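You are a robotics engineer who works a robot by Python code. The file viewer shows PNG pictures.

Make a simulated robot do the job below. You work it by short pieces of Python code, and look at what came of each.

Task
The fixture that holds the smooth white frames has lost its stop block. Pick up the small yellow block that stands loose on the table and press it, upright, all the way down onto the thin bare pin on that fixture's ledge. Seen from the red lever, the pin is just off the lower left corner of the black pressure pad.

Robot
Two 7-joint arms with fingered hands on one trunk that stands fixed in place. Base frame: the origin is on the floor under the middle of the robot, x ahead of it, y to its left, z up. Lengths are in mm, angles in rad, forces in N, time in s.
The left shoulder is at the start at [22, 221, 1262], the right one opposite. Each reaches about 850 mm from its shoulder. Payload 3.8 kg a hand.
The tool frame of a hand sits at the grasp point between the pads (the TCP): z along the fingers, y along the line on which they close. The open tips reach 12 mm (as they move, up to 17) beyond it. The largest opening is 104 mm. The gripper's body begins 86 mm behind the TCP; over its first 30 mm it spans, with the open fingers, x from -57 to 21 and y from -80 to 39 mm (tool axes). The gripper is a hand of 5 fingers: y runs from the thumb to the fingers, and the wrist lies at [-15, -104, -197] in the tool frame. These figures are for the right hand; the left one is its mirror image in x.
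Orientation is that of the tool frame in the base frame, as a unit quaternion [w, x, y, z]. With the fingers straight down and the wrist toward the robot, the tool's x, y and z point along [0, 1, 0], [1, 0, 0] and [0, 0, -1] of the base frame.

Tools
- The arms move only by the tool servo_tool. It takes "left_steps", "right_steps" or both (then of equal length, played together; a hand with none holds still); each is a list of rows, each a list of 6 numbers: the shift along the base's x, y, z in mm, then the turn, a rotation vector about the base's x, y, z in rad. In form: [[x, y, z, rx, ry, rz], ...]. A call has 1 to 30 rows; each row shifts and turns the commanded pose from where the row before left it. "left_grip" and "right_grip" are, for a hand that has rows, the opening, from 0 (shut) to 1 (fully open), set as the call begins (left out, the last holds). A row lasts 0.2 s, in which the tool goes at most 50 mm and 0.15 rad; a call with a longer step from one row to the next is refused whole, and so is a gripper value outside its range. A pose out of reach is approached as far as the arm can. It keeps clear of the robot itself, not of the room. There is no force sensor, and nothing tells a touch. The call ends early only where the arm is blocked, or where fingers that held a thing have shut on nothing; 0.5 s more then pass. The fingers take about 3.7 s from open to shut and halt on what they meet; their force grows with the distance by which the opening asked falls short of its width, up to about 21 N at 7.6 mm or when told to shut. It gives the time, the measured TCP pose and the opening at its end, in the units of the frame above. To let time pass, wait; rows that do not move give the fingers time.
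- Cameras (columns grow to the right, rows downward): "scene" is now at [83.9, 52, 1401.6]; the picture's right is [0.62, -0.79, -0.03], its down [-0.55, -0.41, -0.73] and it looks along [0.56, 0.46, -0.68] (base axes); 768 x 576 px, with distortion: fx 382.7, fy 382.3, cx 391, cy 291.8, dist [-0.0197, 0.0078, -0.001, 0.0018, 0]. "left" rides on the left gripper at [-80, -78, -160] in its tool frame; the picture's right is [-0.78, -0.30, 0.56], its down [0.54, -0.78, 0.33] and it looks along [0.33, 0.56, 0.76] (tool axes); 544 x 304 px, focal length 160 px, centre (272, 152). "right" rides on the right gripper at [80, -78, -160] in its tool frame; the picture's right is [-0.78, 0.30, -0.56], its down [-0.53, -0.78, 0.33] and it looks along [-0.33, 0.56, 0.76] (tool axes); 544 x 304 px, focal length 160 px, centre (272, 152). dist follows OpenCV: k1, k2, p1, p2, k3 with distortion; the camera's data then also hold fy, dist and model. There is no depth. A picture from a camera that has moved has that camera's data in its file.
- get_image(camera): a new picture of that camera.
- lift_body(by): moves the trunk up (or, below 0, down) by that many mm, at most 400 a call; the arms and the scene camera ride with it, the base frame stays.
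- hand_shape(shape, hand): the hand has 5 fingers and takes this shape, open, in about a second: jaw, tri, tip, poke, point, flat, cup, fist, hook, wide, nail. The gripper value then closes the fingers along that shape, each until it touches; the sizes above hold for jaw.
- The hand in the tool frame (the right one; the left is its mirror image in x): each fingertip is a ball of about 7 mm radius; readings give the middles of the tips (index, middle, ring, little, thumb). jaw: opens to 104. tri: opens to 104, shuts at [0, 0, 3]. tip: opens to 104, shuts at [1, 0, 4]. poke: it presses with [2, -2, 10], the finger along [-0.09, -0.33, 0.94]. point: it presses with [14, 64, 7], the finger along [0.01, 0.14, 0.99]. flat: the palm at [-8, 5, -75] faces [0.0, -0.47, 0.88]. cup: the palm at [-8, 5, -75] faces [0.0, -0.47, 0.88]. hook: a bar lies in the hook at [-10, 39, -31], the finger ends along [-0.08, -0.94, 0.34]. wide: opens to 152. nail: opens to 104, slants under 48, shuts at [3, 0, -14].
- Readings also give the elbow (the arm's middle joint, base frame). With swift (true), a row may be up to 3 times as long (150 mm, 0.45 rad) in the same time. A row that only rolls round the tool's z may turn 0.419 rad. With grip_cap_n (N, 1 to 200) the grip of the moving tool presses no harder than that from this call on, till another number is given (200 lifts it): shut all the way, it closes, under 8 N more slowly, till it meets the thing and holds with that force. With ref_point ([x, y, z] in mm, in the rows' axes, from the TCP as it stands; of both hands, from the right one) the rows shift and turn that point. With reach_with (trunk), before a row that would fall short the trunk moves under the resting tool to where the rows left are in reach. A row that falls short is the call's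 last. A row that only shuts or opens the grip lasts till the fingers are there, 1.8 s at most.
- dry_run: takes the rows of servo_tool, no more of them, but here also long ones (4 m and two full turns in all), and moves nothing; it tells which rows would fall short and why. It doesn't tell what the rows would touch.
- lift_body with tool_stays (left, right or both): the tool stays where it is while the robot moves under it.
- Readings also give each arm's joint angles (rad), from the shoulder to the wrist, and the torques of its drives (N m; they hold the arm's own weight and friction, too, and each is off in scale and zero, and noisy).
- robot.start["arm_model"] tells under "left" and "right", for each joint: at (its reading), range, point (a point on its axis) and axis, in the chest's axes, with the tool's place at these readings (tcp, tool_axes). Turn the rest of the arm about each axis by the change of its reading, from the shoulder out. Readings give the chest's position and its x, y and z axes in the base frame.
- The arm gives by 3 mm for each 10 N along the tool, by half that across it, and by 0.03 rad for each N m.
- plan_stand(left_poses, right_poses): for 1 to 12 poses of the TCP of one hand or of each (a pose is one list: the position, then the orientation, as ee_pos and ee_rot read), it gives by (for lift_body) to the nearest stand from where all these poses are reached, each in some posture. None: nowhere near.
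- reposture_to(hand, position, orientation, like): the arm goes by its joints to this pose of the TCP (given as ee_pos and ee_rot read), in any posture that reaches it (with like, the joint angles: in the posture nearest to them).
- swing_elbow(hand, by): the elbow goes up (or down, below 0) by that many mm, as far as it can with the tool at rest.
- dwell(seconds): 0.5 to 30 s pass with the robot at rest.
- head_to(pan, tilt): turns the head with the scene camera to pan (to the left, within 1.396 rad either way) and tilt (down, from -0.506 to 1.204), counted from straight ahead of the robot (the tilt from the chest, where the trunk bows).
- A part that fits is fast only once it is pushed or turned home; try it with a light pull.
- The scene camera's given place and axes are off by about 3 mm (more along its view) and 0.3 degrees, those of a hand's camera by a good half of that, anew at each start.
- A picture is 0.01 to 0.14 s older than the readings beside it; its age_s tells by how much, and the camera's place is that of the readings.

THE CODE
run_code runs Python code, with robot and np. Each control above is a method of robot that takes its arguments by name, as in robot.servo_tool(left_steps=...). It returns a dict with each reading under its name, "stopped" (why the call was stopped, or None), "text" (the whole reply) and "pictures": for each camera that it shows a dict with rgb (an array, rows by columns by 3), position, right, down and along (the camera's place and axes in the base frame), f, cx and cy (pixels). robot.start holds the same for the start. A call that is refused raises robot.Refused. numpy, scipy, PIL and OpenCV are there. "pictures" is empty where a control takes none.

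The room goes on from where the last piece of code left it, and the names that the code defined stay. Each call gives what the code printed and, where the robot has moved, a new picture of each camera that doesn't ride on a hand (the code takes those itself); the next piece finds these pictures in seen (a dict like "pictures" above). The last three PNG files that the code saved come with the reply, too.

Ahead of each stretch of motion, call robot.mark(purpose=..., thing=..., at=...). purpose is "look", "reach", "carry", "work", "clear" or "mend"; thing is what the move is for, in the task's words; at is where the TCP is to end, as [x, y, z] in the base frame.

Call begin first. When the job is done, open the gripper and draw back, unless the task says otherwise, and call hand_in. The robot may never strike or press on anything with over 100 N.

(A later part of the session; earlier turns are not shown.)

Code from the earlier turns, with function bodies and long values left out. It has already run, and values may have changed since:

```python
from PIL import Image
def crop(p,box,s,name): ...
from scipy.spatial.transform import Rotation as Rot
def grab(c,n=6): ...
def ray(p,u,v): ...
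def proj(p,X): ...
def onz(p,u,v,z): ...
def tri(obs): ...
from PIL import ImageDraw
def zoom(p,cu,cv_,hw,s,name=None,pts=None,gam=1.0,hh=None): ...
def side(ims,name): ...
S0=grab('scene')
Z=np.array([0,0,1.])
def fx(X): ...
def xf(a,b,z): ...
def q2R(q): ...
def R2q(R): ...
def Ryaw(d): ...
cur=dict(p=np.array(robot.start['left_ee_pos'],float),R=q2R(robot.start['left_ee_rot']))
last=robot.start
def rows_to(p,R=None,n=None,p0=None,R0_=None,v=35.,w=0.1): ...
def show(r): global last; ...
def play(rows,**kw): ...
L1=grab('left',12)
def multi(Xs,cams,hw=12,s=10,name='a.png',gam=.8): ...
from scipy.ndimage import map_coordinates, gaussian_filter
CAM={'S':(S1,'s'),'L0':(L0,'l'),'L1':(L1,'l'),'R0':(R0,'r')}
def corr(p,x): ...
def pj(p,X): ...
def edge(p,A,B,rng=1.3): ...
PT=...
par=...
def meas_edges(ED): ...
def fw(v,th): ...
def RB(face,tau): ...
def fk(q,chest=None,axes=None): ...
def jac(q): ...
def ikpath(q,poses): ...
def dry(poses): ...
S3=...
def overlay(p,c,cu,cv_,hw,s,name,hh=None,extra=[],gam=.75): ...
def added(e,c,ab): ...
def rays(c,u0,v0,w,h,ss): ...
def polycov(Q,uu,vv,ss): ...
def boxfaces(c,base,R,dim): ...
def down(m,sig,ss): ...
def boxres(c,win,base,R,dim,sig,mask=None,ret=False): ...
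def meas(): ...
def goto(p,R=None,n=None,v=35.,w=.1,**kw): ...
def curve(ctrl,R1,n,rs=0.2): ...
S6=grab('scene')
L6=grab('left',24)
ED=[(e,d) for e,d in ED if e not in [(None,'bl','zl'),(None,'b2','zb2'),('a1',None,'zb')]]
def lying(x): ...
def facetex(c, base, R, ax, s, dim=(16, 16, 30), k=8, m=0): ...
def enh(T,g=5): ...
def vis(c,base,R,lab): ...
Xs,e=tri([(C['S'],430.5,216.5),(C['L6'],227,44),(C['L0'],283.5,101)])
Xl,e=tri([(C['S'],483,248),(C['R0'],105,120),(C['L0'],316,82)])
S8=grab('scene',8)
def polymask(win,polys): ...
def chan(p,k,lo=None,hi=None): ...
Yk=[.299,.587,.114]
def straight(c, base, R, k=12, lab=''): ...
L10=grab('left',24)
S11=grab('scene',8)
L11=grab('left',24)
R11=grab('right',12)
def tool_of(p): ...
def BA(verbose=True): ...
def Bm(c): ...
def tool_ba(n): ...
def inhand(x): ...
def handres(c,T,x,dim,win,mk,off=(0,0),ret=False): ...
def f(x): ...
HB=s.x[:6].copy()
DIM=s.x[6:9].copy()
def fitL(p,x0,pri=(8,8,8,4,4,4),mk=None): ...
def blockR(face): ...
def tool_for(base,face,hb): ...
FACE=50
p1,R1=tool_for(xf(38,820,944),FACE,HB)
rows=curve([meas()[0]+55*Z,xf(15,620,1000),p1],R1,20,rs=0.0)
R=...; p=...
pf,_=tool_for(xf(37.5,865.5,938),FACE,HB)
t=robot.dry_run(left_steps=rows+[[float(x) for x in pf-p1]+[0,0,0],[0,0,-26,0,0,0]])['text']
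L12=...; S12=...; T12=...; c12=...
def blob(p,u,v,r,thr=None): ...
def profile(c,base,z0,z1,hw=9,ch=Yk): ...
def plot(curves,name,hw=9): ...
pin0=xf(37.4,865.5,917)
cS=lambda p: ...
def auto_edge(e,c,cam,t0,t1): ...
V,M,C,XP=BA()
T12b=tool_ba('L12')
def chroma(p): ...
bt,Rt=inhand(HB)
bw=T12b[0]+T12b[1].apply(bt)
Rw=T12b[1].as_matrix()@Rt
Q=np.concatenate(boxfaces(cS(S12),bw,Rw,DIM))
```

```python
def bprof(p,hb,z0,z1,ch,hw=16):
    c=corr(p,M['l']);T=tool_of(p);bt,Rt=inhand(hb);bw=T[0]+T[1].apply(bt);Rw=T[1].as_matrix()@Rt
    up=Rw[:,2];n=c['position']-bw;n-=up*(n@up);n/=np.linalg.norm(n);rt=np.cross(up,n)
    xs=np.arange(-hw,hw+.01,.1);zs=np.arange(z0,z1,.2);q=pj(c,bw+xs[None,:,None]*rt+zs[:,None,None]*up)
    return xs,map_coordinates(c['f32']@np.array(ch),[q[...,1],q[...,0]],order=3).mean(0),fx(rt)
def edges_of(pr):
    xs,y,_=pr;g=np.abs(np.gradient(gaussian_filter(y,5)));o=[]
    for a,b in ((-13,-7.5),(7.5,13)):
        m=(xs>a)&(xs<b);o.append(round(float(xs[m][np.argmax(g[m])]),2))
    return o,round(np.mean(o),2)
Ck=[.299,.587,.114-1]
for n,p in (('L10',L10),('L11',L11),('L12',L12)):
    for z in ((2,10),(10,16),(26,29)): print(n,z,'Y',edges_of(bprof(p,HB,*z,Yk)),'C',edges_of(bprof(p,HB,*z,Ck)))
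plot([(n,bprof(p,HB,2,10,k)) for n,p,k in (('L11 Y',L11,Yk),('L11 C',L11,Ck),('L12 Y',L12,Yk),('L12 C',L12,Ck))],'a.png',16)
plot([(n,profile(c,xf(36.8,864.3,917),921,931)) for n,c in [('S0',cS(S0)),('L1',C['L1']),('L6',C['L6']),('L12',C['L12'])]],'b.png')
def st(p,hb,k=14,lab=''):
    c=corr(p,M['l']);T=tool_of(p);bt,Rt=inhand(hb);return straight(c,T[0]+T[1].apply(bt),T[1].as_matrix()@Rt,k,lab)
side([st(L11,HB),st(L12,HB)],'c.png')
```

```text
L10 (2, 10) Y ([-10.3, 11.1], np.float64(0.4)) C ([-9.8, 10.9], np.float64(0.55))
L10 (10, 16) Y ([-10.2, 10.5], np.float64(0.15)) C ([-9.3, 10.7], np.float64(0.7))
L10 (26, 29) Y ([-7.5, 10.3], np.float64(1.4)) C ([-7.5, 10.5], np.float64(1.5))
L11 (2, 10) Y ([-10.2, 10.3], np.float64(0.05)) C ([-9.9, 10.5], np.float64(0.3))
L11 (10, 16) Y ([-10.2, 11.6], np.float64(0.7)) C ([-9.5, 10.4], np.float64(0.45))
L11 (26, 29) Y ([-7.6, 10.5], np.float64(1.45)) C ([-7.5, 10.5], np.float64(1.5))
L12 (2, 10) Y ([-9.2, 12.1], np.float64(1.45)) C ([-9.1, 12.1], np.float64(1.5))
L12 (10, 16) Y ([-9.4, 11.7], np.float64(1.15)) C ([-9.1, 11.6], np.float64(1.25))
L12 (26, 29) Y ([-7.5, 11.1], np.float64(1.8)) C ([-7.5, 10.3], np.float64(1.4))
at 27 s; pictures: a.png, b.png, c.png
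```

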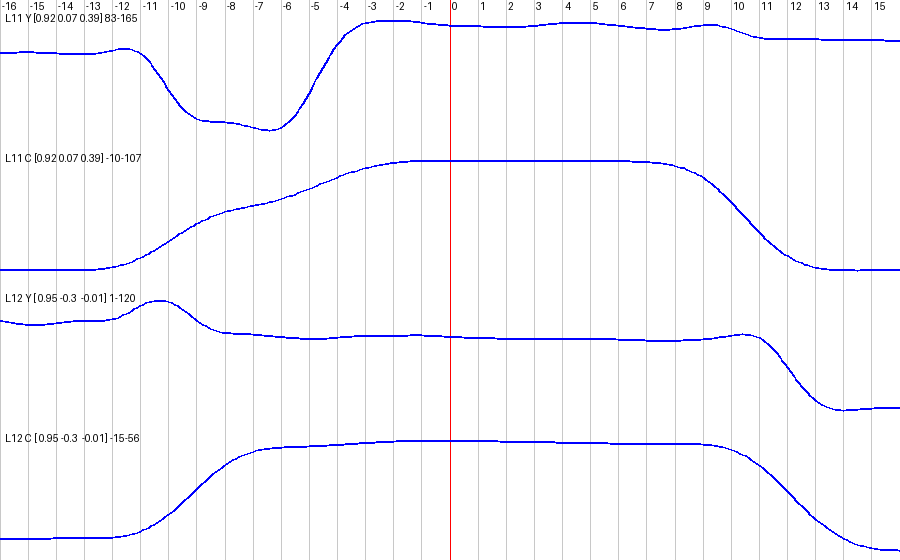

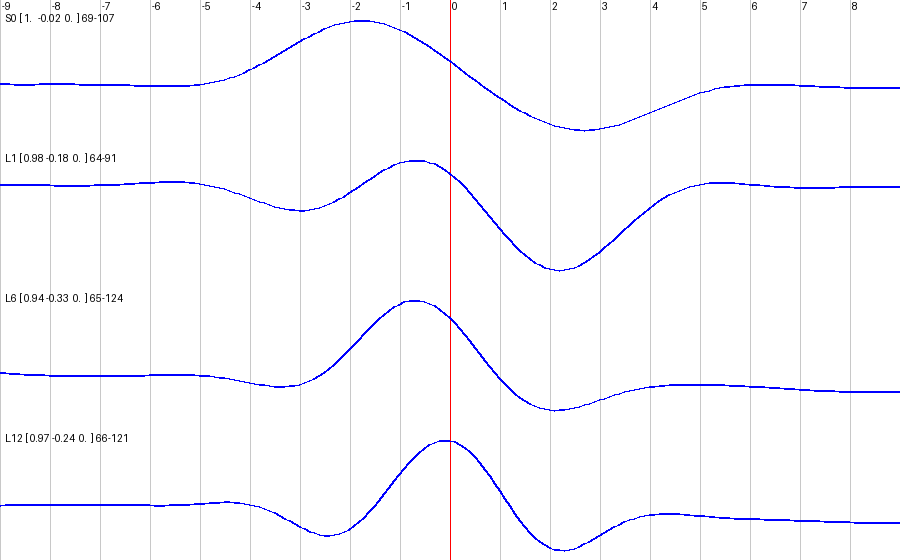

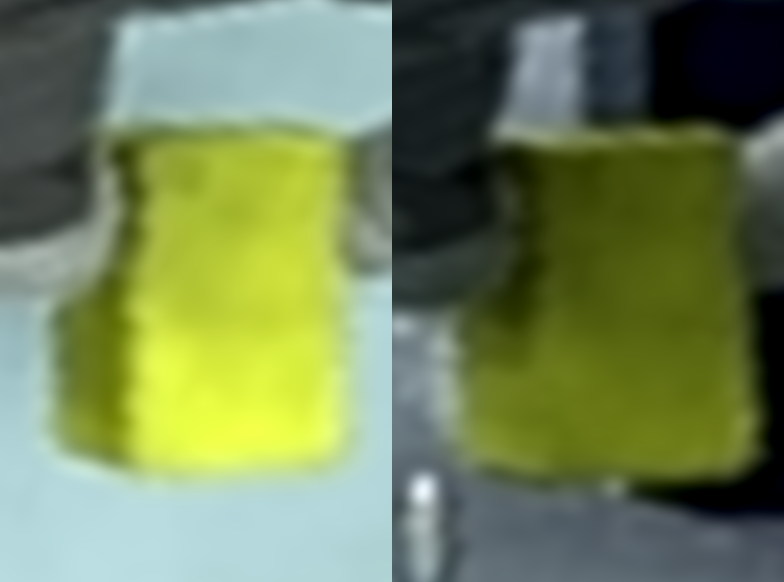

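```python
HB2=HB+np.array([1.55,-0.5,-0.3,0,-2.4,0])
PIN=xf(36.8,864.4,918)
p2,R2=tool_for(xf(36.8,864.6,938),FACE,HB2)
rows=rows_to(p2,R2,n=7,p0=T12b[0],R0_=T12b[1])
r=play(rows)
def look(n=20):
    return grab('scene',6),grab('left',n),meas()
S13,L13,T13=look();c13=corr(L13,M['l']);print(p2,tool_of(L13)[0],T13[0])
def view(L,S,hb,T=None):
    c=corr(L,M['l']);T=T or tool_of(L);bt,Rt=inhand(hb);bw=T[0]+T[1].apply(bt);Rw=T[1].as_matrix()@Rt;print('foot',fx(bw),'up',fx(Rw[:,2])*57.3)
    ex=np.array([PIN,PIN+16.5*Z,XP['knob'],bw])
    zoom(L,290,188,30,16,'a.png',pts=np.concatenate(boxfaces(c,bw,Rw,DIM)+[pj(c,ex)]),gam=.7)
    side([zoom(S,361,213,14,20,gam=.8,pts=np.concatenate(boxfaces(cS(S),bw,Rw,DIM)+[pj(cS(S),ex)])),zoom(chan(S,Yk,40,140),361,213,14,20)],'b.png')
view(L13,S13,HB2)
```

```text
stopped None t 28.7 pos [635.4, 581.9, 962.9] cmd [635.07 582.48 962.86] roterr(deg) [ 0.14 -0.25  0.02] w 10.8
 tips [[-0.1, 12.6, 4.5], [7.8, -3.8, -52.5], [25.6, -5.2, -60.9], [36.3, -7.0, -67.6], [-1.5, -16.2, 3.6]]
 q [0.606, 0.995, -0.525, 1.11, 1.038, -0.337, -1.162] tau [12.95, 9.46, 6.62, 2.87, 0.19, 1.04, 0.05] elbow [135.7, 457.5, 1130.1] chest [-18.4, 0.0, 1262.9]
[635.78 581.87 963.5 ] [636.39 583.11 962.37] [635.4 581.9 962.9]
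foot [ 36.47 865.98 936.87] up [-0.23 -0.16 57.3 ]
at 29 s; pictures: scene, a.png, b.png
```

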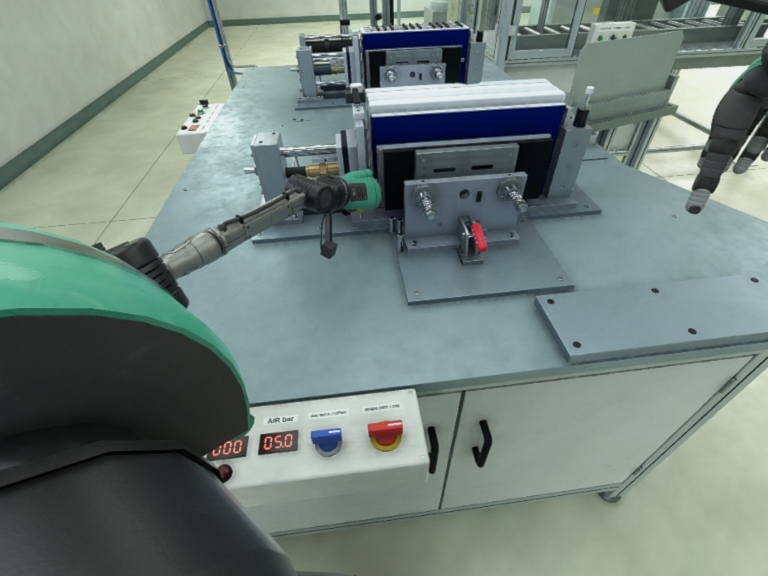

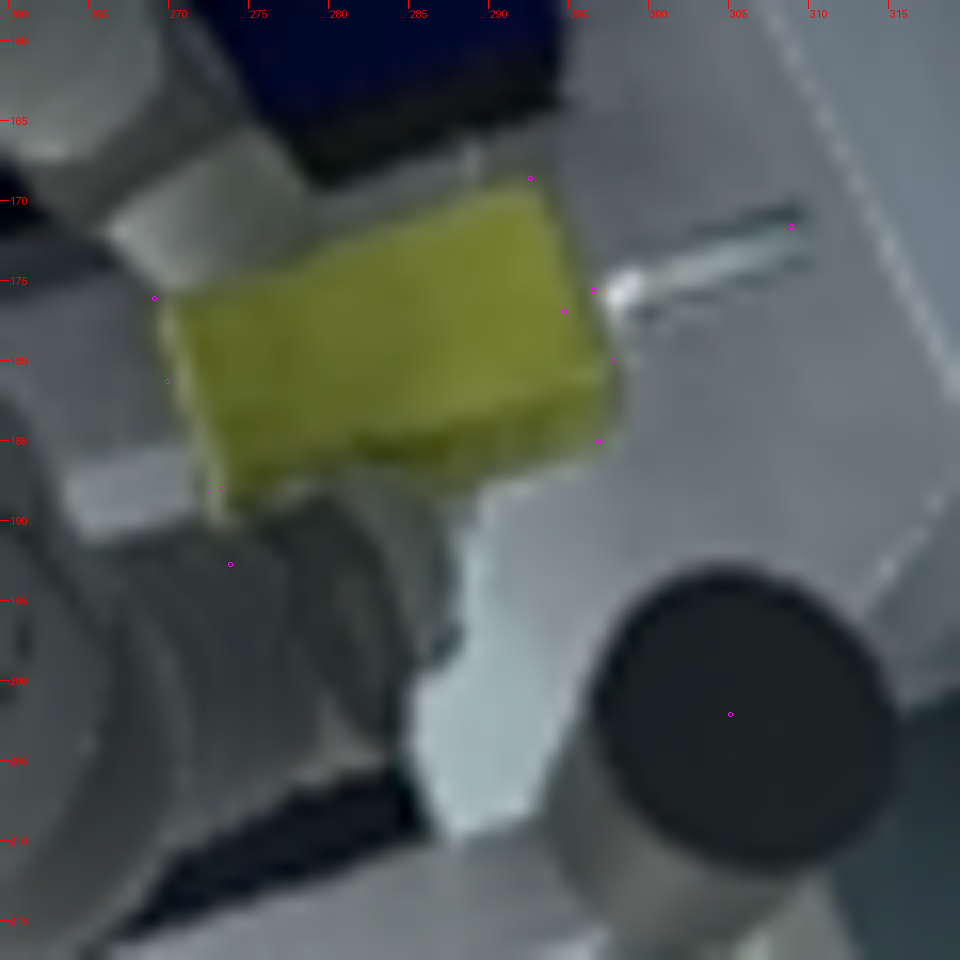

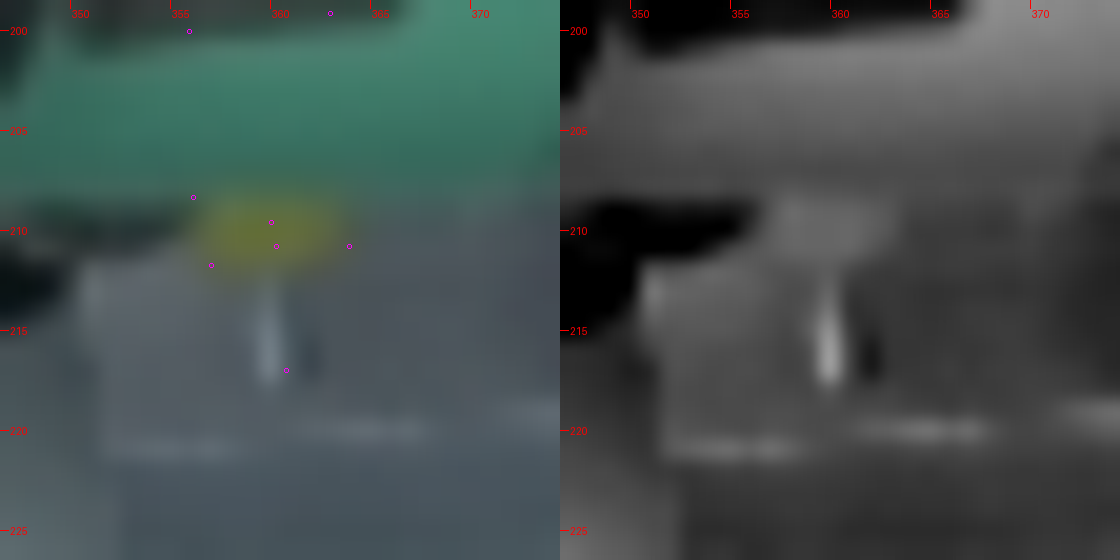

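```python
def pincentre(pr):
    xs,y,_=pr;y=gaussian_filter(y,2);m=np.abs(xs)<3.5;pk=xs[m][np.argmax(y[m])]
    l=(xs<pk)&(xs>pk-3.5);r_=(xs>pk)&(xs<pk+3.5);a,b=xs[l][np.argmin(y[l])],xs[r_][np.argmin(y[r_])];return np.round([pk,a,b,(a+b)/2],2)
for z in ((2,6),(6,10),(10,14),(26,29)): print(z,'Y',edges_of(bprof(L13,HB2,*z,Yk)),'C',edges_of(bprof(L13,HB2,*z,Ck)))
for z in ((-11,-6),(-18,-11)): print('pin',z,pincentre(bprof(L13,HB2,*z,Yk)))
CAM['L13']=(L13,'l')
for k,rr in (('b',8),('d',4),('c',8)):
    u,v=pj(c13,XP[k]);print(k,u,v,blob(L13,u,v,rr))
multi([XP[k] for k in ('b','d','c','knob','pinb')],[L13],name='a.png')
c=cS(S13)
plot([('blk Y',profile(c,PIN,935,938.5,16)),('blk C',profile(c,PIN,935,938.5,16,Ck)),('pin',profile(c,PIN,919,928,16)),('L blk',bprof(L13,HB2,2,10,Yk)),('L blk C',bprof(L13,HB2,2,10,Ck)),('L pin',bprof(L13,HB2,-18,-6,Yk))],'b.png',16)
def st2(p,hb,k=14):
    c=corr(p,M['l']);T=tool_of(p);bt,Rt=inhand(hb);Rw=T[1].as_matrix()@Rt;return straight(c,T[0]+T[1].apply(bt)-10*Rw[:,2],Rw,k)
st2(L13,HB2,20).save('c.png')
```

```text
(2, 6) Y ([-10.6, 10.4], np.float64(-0.1)) C ([-10.5, 10.2], np.float64(-0.15))
(6, 10) Y ([-10.6, 10.1], np.float64(-0.25)) C ([-10.3, 10.1], np.float64(-0.1))
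(10, 14) Y ([-10.8, 10.2], np.float64(-0.3)) C ([-10.3, 10.1], np.float64(-0.1))
(26, 29) Y ([-7.8, 10.6], np.float64(1.4)) C ([-7.5, 9.8], np.float64(1.15))
pin (-11, -6) [-0.   -2.2   2.7   0.25]
pin (-18, -11) [-0.3  -2.4   2.1  -0.15]
b 244.34485068866763 26.545262154900954 (np.float64(245.73), np.float64(26.78), np.float64(2.79))
d 237.76795236115635 264.89743880978455 (np.float64(239.14), np.float64(264.57), np.float64(2.25))
c 371.5438343163484 257.1933197629053 (np.float64(371.48), np.float64(257.56), np.float64(8.05))
at 29 s; pictures: a.png, b.png, c.png
```

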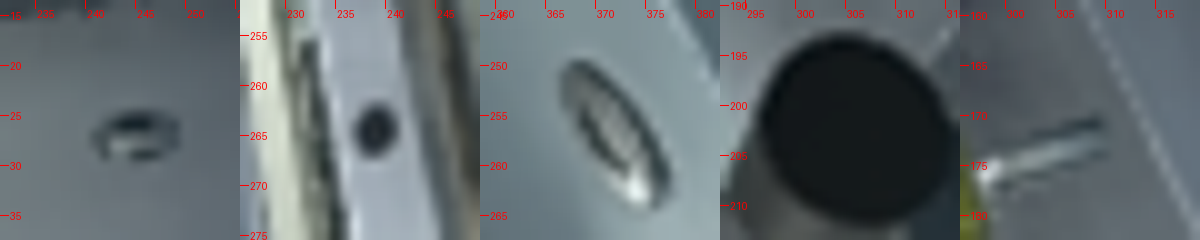

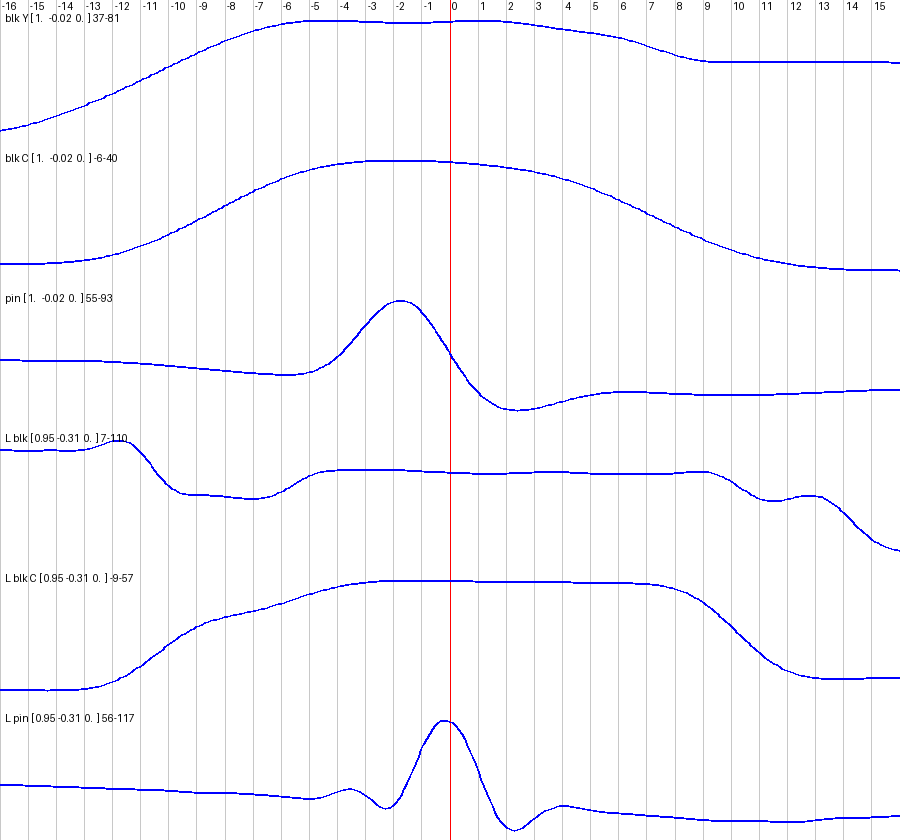

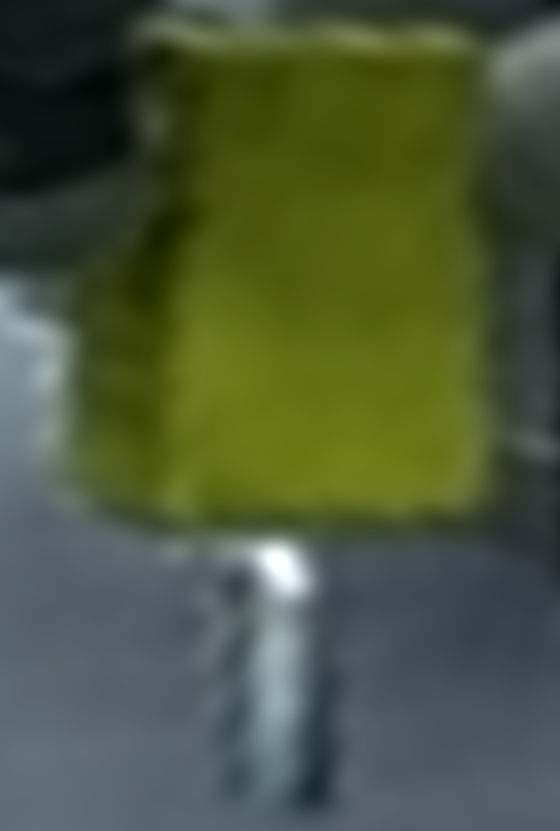

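```python
robot.mark(purpose='work',thing='small yellow block onto the thin bare pin',at=[636,582,942])
d0=xf(.3,.5,0)
r=play([list(np.r_[d0-1*Z,0,0,0])]+[[0,0,-1.5,0,0,0]]*4+[[0,0,-1,0,0,0]])
S14,L14,T14=look();view(L14,S14,HB2)
side([st2(L13,HB2),st2(L14,HB2)],'c.png')
for z in ((2,6),(6,10),(26,29)): print(z,'Y',edges_of(bprof(L14,HB2,*z,Yk)),'C',edges_of(bprof(L14,HB2,*z,Ck)))
print('pin',pincentre(bprof(L14,HB2,-11,-4,Yk)))
```

```text
stopped None t 30.3 pos [637.6, 582.9, 955.2] cmd [635.64 582.62 954.86] roterr(deg) [ 0.01  0.15 -0.08] w 10.7
 tips [[-0.1, 12.6, 4.5], [7.8, -3.8, -52.5], [25.6, -5.2, -60.9], [36.3, -7.0, -67.6], [-1.5, -16.2, 3.6]]
 q [0.621, 0.981, -0.543, 1.075, 1.077, -0.325, -1.204] tau [11.54, 9.16, 6.63, 3.19, 0.0, 1.14, 0.08] elbow [141.7, 457.7, 1127.9] chest [-18.4, -0.1, 1262.9]
foot [ 36.46 866.03 929.16] up [-0.22  0.14 57.3 ]
(2, 6) Y ([-10.0, 10.7], np.float64(0.35)) C ([-9.9, 10.7], np.float64(0.4))
(6, 10) Y ([-10.2, 10.7], np.float64(0.25)) C ([-9.9, 10.6], np.float64(0.35))
(26, 29) Y ([-7.5, 10.7], np.float64(1.6)) C ([-7.5, 9.9], np.float64(1.2))
pin [ 1.1  -1.5   3.    0.75]
at 30 s; pictures: scene, a.png, b.png, c.png
```

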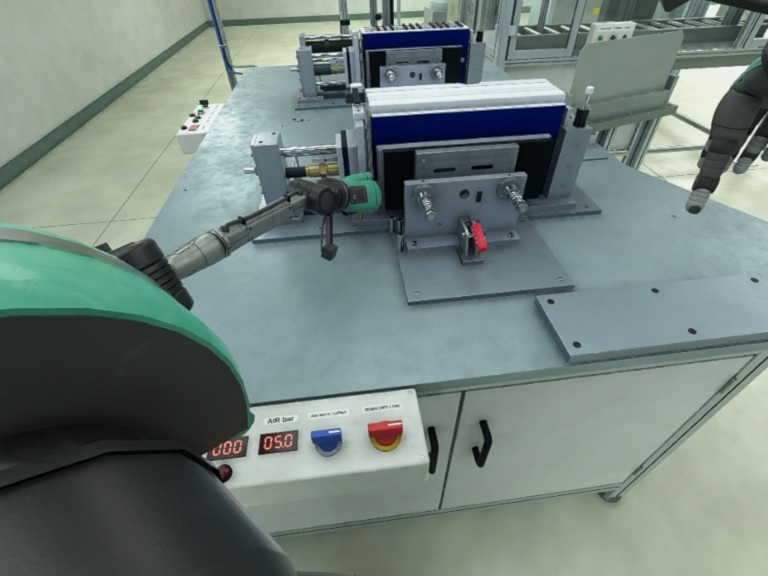

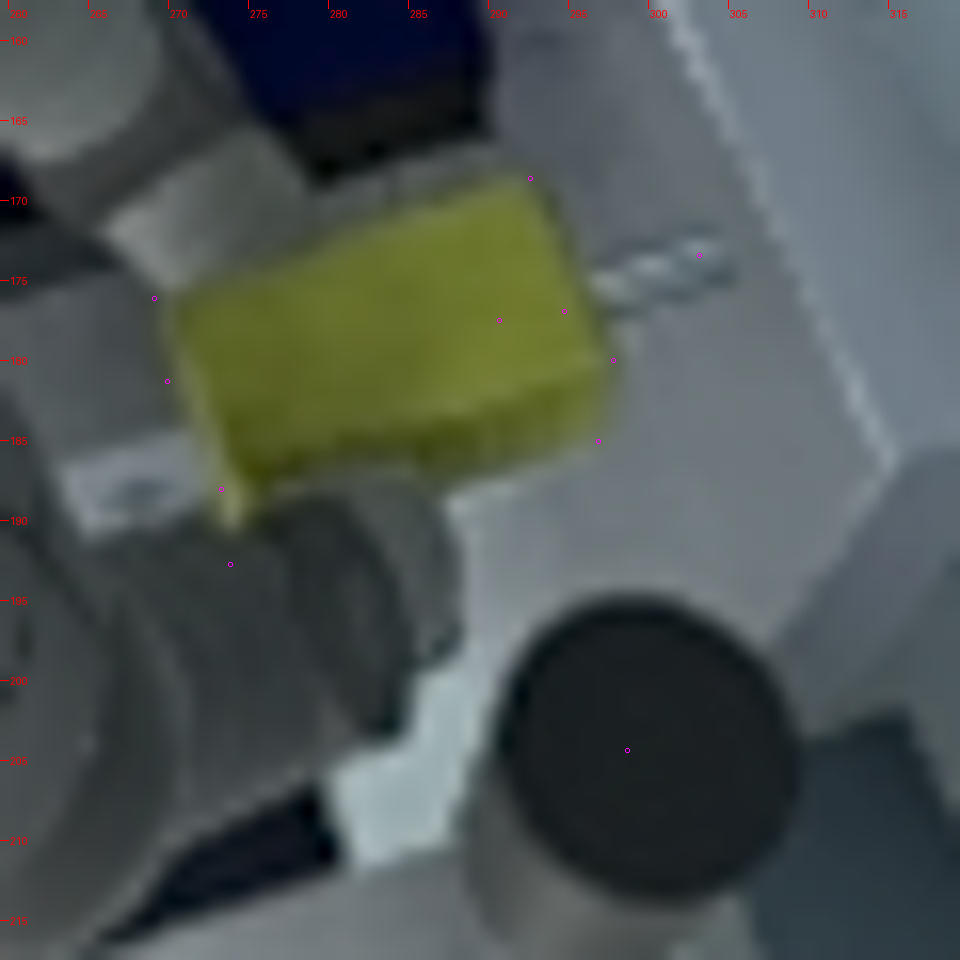

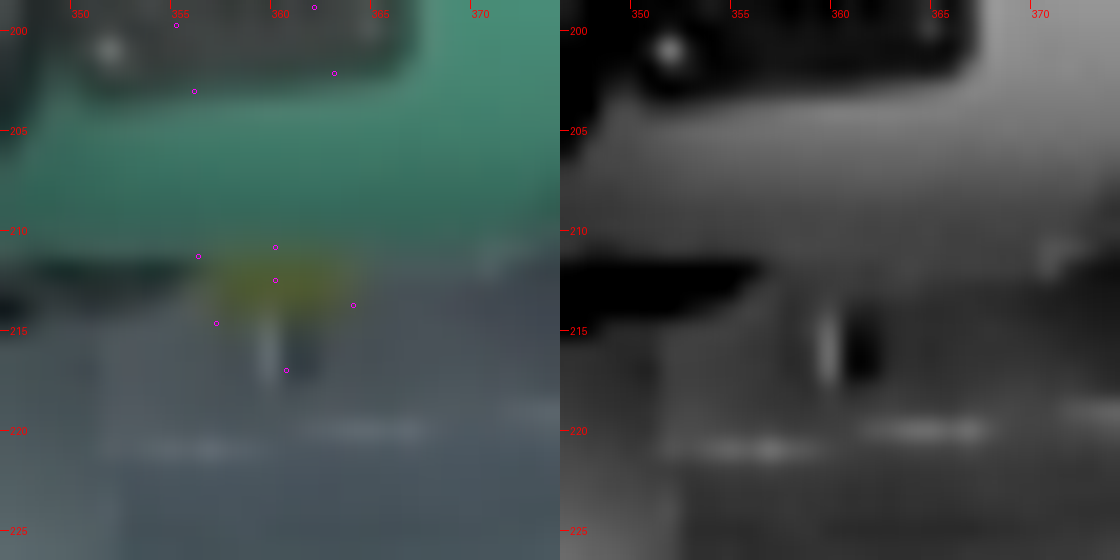

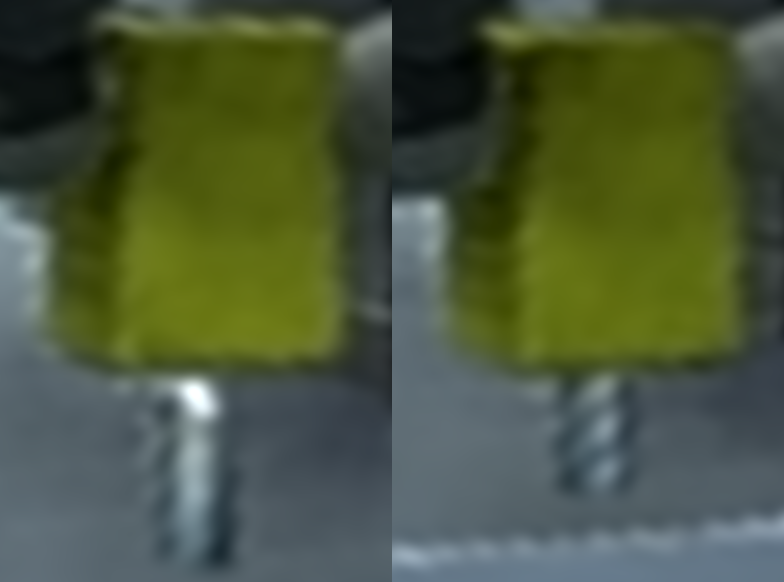

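```python
cs11=cS(S11);cr11=corr(R11,M['r']+M['R0']);T11b=tool_ba('L11')
J={}
for n,o in dict(thIP=[(cs11,442.7,292.3),(cr11,30,180.5)],ixDIP=[(cs11,466.3,291.3),(cr11,77,174)],ixPIP=[(cs11,471.7,277.3),(cr11,78,163.5)],mdDIP=[(cs11,453.7,278),(cr11,51,164.5)],ixMCP=[(cs11,469.5,249),(cr11,65.5,144.5)]).items():
    X,e=tri(o);J[n]=T11b[1].inv().apply(X-T11b[0]);print(n,J[n],e)
c=corr(L14,M['l']);T=tool_of(L14)
zoom(L14,270,175,50,9,'a.png',pts=pj(c,T[0]+T[1].apply(np.array(list(J.values())+[[-.7,-16.2,3.2],[-.4,12.6,4.3]]))),gam=.7)
def dknob(X):
    a,b,z=fx(X);dr=np.hypot(a-4.05,z-938)-10.2;db=862.4-b
    return np.hypot(max(dr,0),max(db,0)) if (dr>0 or db>0) else max(dr,db)
for face in (45,50,55,60,65):
    p,R=tool_for(xf(37,865,918),face,HB2)
    th=[p+R.apply(np.array([-.7,-16.2,3.2])*(1-t)+t*J['thIP']) for t in np.linspace(0,1,11)]
    print(face,min(dknob(x)-7.7-.1*i for i,x in enumerate(th)),{k:fx(p+R.apply(J[k])) for k in ('ixDIP','ixPIP','ixMCP','mdDIP')})
print('backing plate',fx(tri([(C['S'],380.3,207),(C['L1'],307.3,48.3),(C['L6'],288.3,170.3),(C['L12'],282.7,167.3)])[0]))
```

```text
thIP [ -0.47 -24.6  -15.94] [2.09, 2.09]
ixDIP [-0.75 19.2  -8.07] [0.0, 0.0]
ixPIP [ -4.65  28.99 -32.68] [1.02, 1.02]
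mdDIP [  5.91   0.99 -34.29] [0.48, 0.48]
ixMCP [-10.63  29.39 -80.68] [1.67, 1.67]
45 -0.8109663513017267 {'ixDIP': array([ 57.26, 854.1 , 946.87]), 'ixPIP': array([ 67.22, 831.21, 956.55]), 'ixMCP': array([ 67.97, 787.42, 977.09]), 'mdDIP': array([ 39.37, 835.46, 966.78])}
50 -0.0038919783972518884 {'ixDIP': array([ 58.14, 855.9 , 946.87]), 'ixPIP': array([ 70.05, 833.97, 956.55]), 'ixMCP': array([ 74.62, 790.42, 977.09]), 'mdDIP': array([ 41.94, 835.78, 966.78])}
55 0.7253607375575148 {'ixDIP': array([ 58.85, 857.78, 946.87]), 'ixPIP': array([ 72.63, 836.97, 956.55]), 'ixMCP': array([ 80.98, 793.98, 977.09]), 'mdDIP': array([ 44.46, 836.32, 966.78])}
60 1.4063348816859884 {'ixDIP': array([ 59.4 , 859.71, 946.87]), 'ixPIP': array([ 74.93, 840.18, 956.55]), 'ixMCP': array([ 87.  , 798.08, 977.09]), 'mdDIP': array([ 46.94, 837.08, 966.78])}
65 2.303796979678089 {'ixDIP': array([ 59.77, 861.68, 946.87]), 'ixPIP': array([ 76.95, 843.58, 956.55]), 'ixMCP': array([ 92.64, 802.69, 977.09]), 'mdDIP': array([ 49.33, 838.05, 966.78])}
backing plate [ 78.58 867.3  945.56]
at 30 s; pictures: a.png
```

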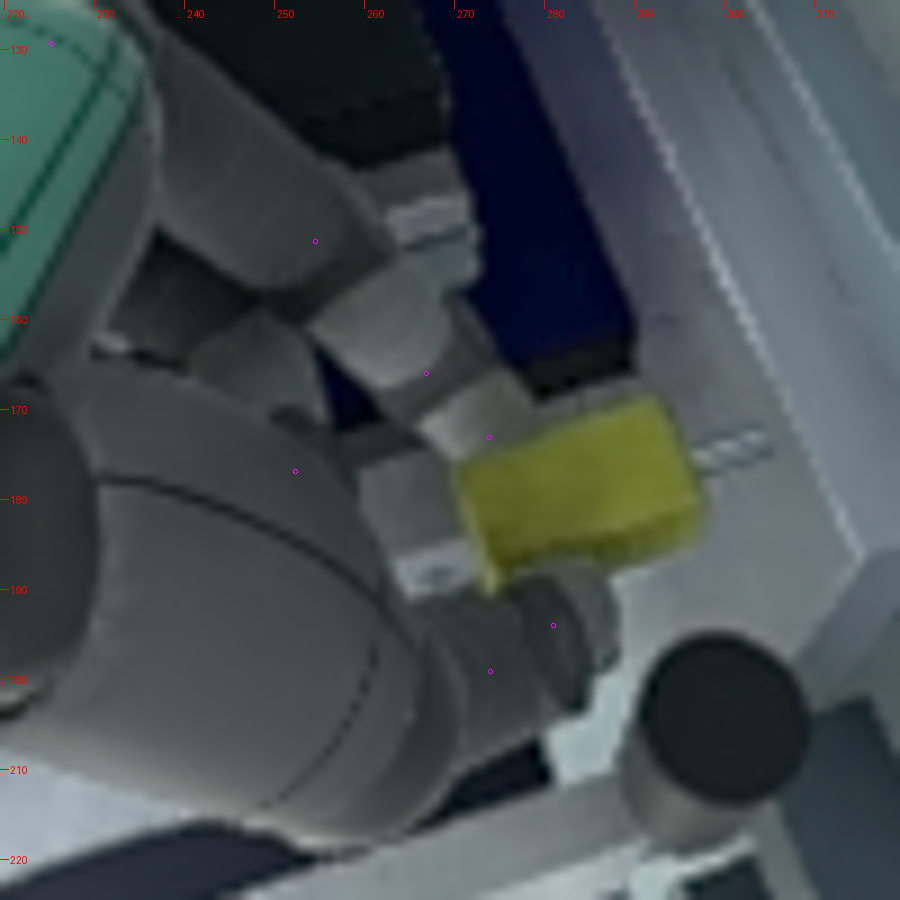

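```python
def brows(wps,hb):
    out=[];p,R=tool_for(xf(*wps[0][:3]),wps[0][3],hb)
    for w_ in wps[1:]:
        p2,R2=tool_for(xf(*w_[:3]),w_[3],hb);out.append(list(np.r_[p2-p,(R2*R.inv()).as_rotvec()]));p,R=p2,R2
    return out
wps=[(36.5,865,930,50)]+[(36.5+.7*min(1,i/2),865+.4*min(1,i/2),930-12.5*i/8,50+5*min(1,i/6)) for i in range(1,9)]
r=play(brows(wps,HB2))
S15,L15,T15=look();view(L15,S15,HB2)
side([st2(L13,HB2),st2(L14,HB2),st2(L15,HB2)],'c.png')
for z in ((2,6),(6,10),(26,29)): print(z,'Y',edges_of(bprof(L15,HB2,*z,Yk)),'C',edges_of(bprof(L15,HB2,*z,Ck)))
```

```text
stopped None t 32.2 pos [636.7, 581.2, 942.8] cmd [636.73 582.28 942.36] roterr(deg) [-0.07  0.04 -0.07] w 10.7
 tips [[-0.1, 12.6, 4.5], [7.8, -3.8, -52.5], [25.6, -5.2, -60.9], [36.3, -7.0, -67.6], [-1.5, -16.2, 3.6]]
 q [0.581, 0.897, -0.44, 1.073, 0.744, -0.363, -0.951] tau [11.27, 8.42, 5.85, 4.0, -0.04, 0.9, 0.16] elbow [142.3, 441.3, 1110.7] chest [-18.6, -0.1, 1263.0]
foot [ 37.93 865.75 916.46] up [-0.35  0.27 57.3 ]
(2, 6) Y ([-10.8, 9.7], np.float64(-0.55)) C ([-10.5, 10.1], np.float64(-0.2))
(6, 10) Y ([-10.6, 9.7], np.float64(-0.45)) C ([-10.2, 10.1], np.float64(-0.05))
(26, 29) Y ([-7.5, 10.7], np.float64(1.6)) C ([-7.5, 9.8], np.float64(1.15))
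at 32 s; pictures: scene, a.png, b.png, c.png
```

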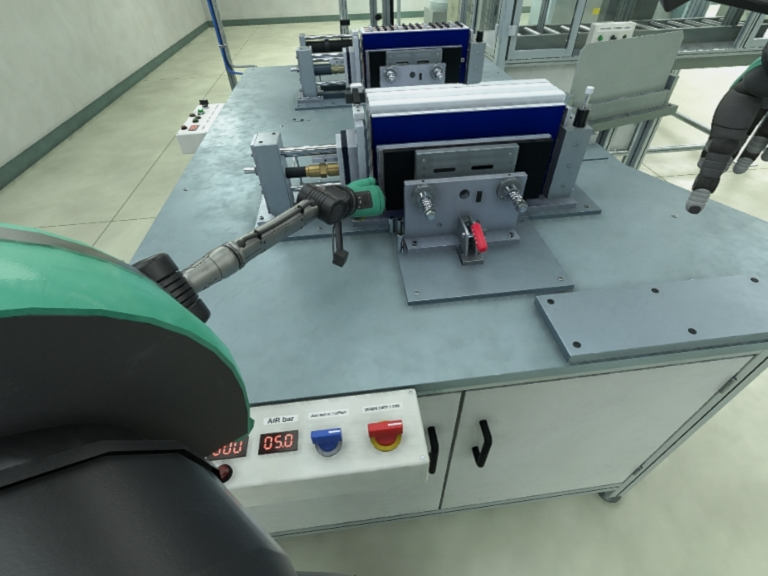

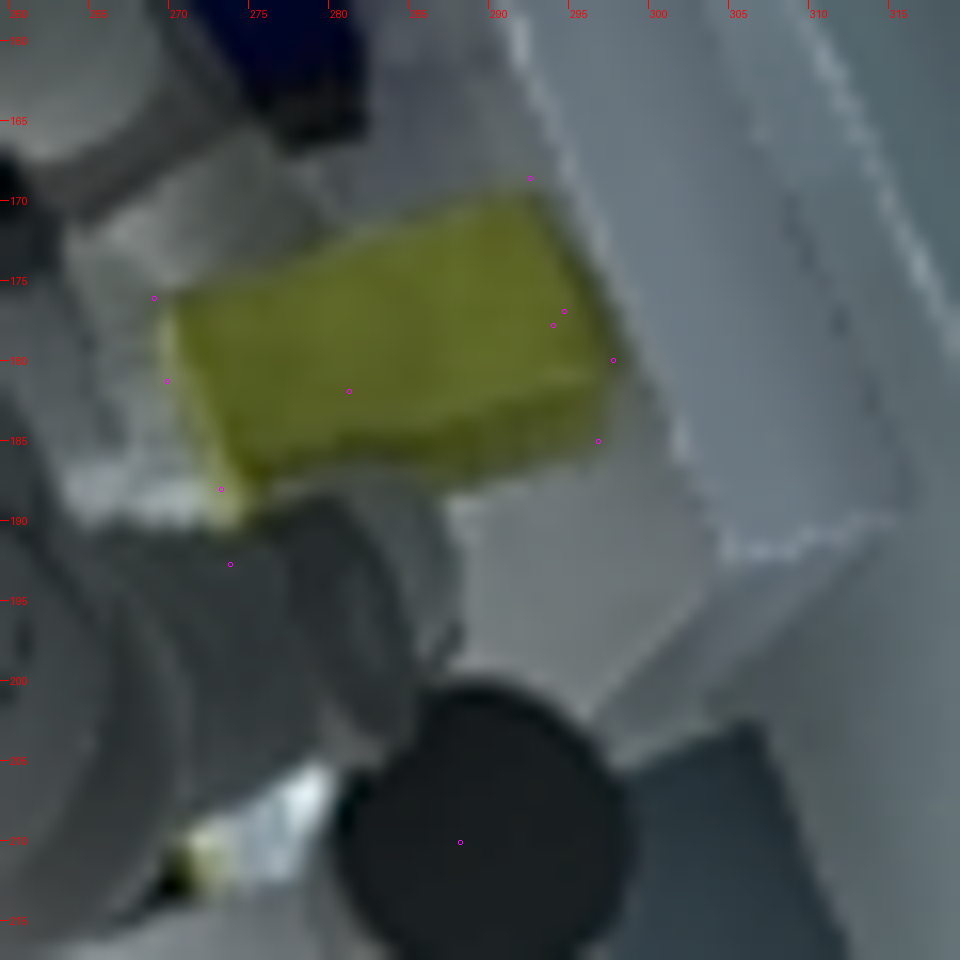

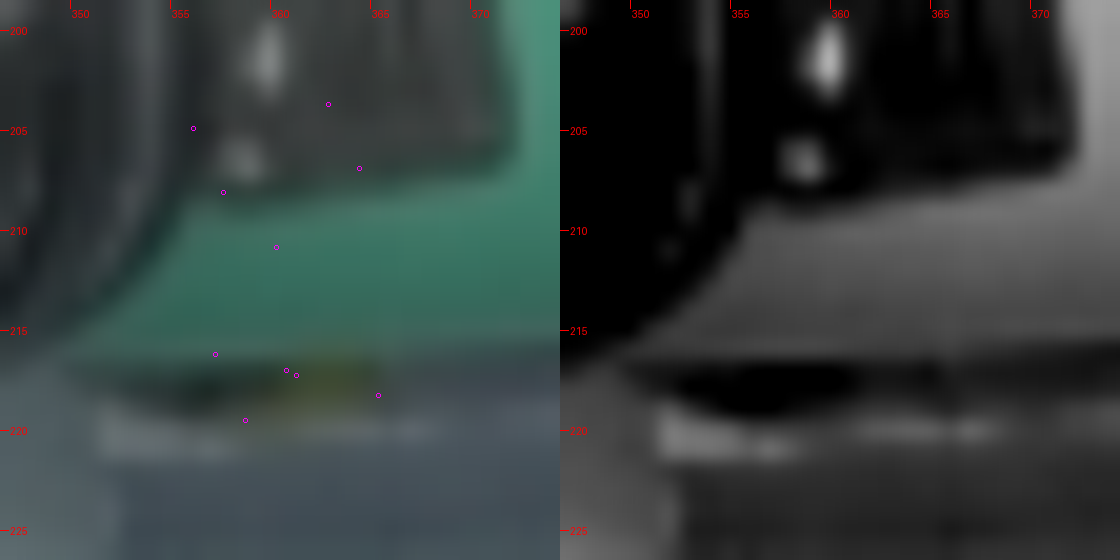

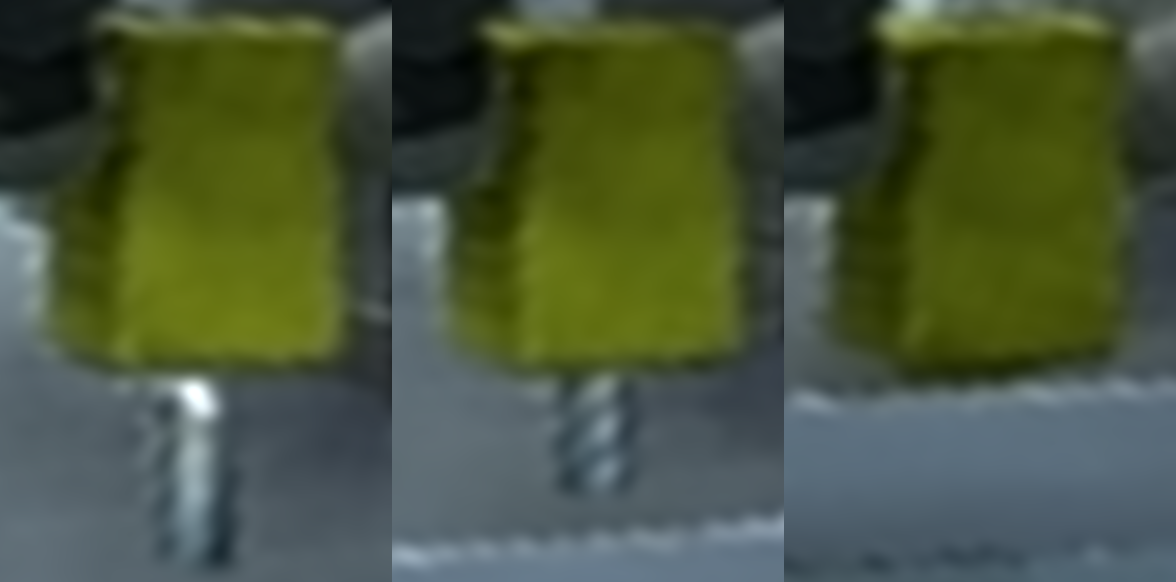

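```python
r=play([[-.1,.1,-.7,0,0,0]]*2+[[0,0,-.7,0,0,0]]*3,left_grip=0.0,grip_cap_n=8)
S16,L16,T16=look();view(L16,S16,HB2)
side([st2(L14,HB2),st2(L15,HB2),st2(L16,HB2)],'c.png')
```

```text
stopped None t 33.7 pos [638.3, 581.5, 942.5] cmd [636.53 582.48 938.86] roterr(deg) [-0.04 -0.12  0.04] w 11.4
 tips [[-1.3, 11.8, 3.8], [8.2, -1.7, -58.3], [24.5, -4.6, -65.1], [37.2, -5.9, -69.9], [-0.2, -14.8, 3.2]]
 q [0.583, 0.895, -0.443, 1.066, 0.749, -0.354, -0.956] tau [8.84, 8.62, 4.55, 3.1, 0.25, 0.32, 0.17] elbow [141.8, 440.8, 1111.8] chest [-18.9, -0.5, 1263.0]
foot [ 37.34 865.31 914.09] up [-0.47  0.17 57.3 ]
at 34 s; pictures: scene, a.png, b.png, c.png
```

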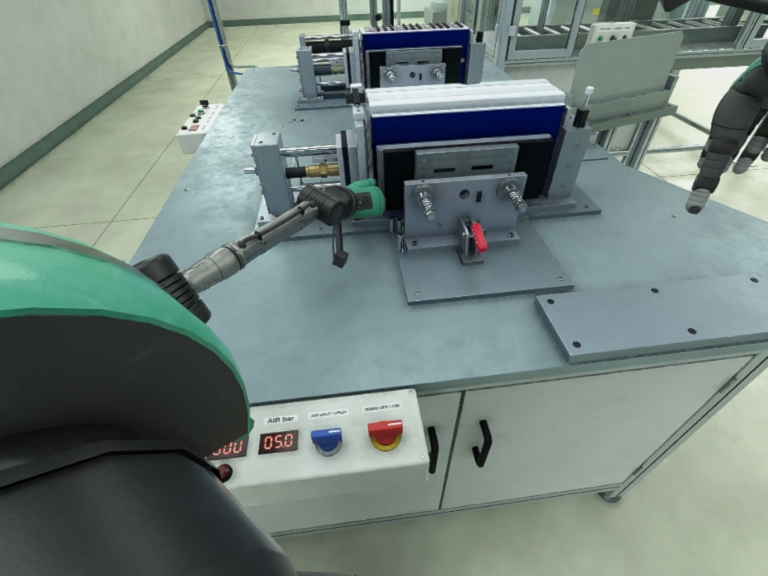

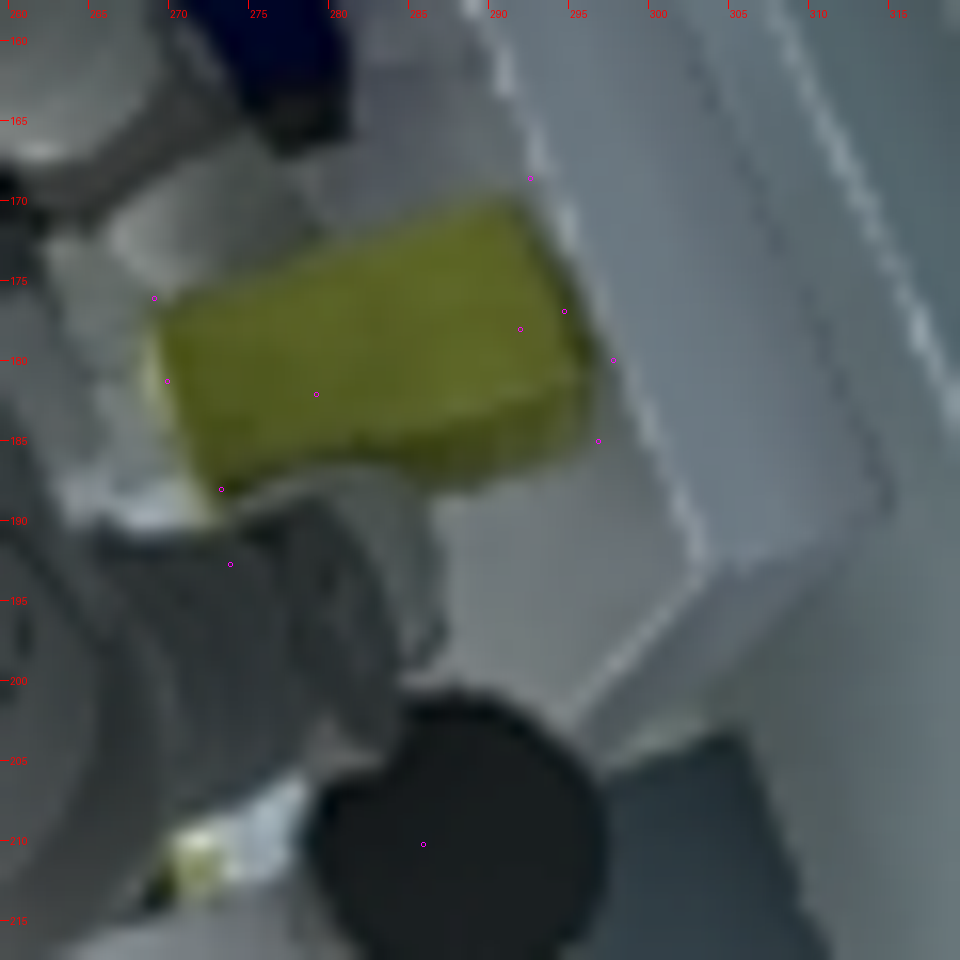

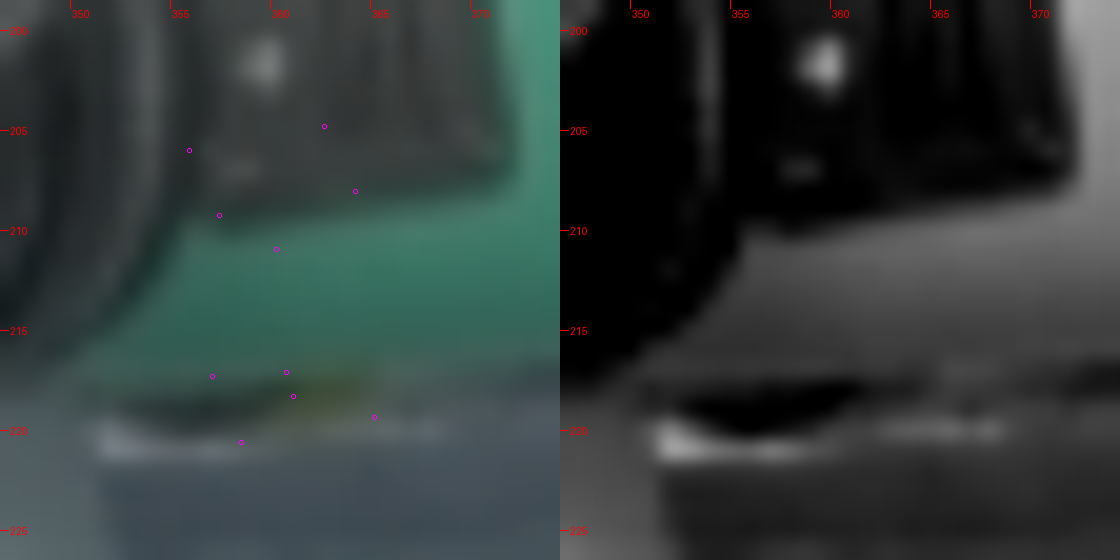

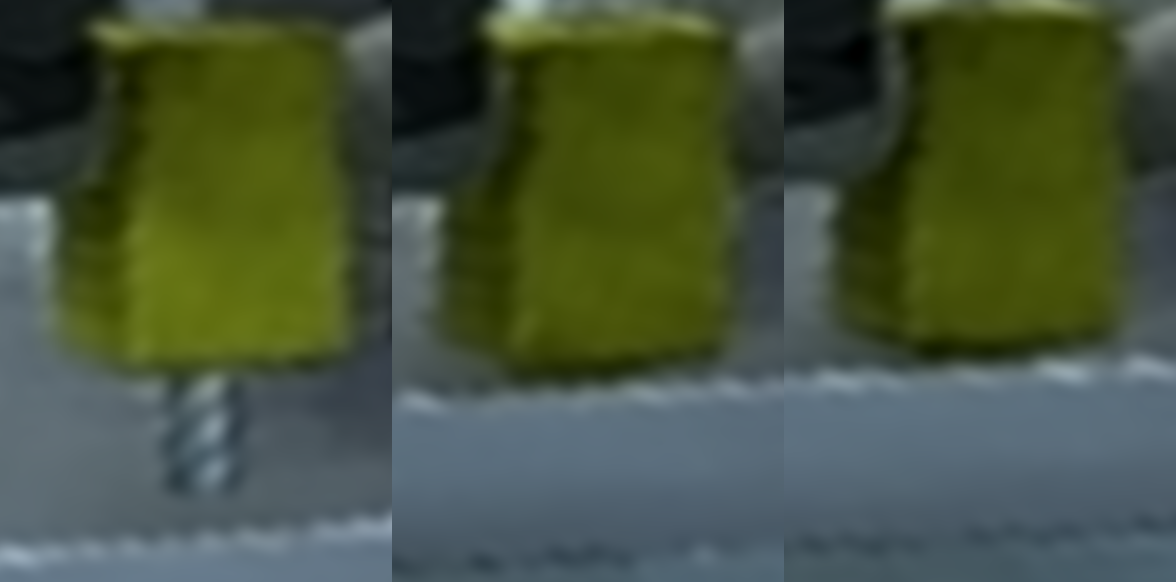

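```python
tau0=np.array([11.27,8.42,5.85,4.0,-0.04,0.9,0.16])
def force():
    Jm=jac(last['left_joint angles'])[:3];d=tau0-np.array(last['left_joint torques']);w=1/np.array([.4,.4,.3,.3,.1,.1,.05])
    print('F on hand',fx(np.linalg.lstsq(Jm.T*w[:,None],d*w,rcond=None)[0]),'Fz only',(Jm[2]*w)@(d*w)/np.sum((Jm[2]*w)**2))
force()
r=play([[0,0,-1,0,0,0]]*6,left_grip=0.0,grip_cap_n=11)
force()
S17,L17,T17=look();view(L17,S17,HB2)
side([st2(L15,HB2),st2(L16,HB2),st2(L17,HB2)],'c.png')
```

```text
F on hand [1.53 2.21 1.95] Fz only 3.2169433374552425
stopped None t 35.1 pos [637.1, 582.0, 938.9] cmd [636.53 582.48 932.86] roterr(deg) [-0.11 -0.55  0.  ] w 13.3
 tips [[-1.3, 11.8, 3.8], [7.8, -2.3, -59.3], [24.5, -4.6, -65.1], [37.2, -5.9, -69.9], [-0.2, -14.8, 3.2]]
 q [0.586, 0.888, -0.449, 1.051, 0.749, -0.34, -0.962] tau [5.43, 5.18, 2.6, 1.38, 0.4, -0.64, 0.36] elbow [144.5, 438.5, 1111.4] chest [-19.2, -1.7, 1263.2]
F on hand [-1.11 -2.03 10.21] Fz only 9.1137112117421
foot [ 37.9  866.77 913.36] up [-0.59 -0.12 57.3 ]
at 35 s; pictures: scene, a.png, b.png, c.png
```

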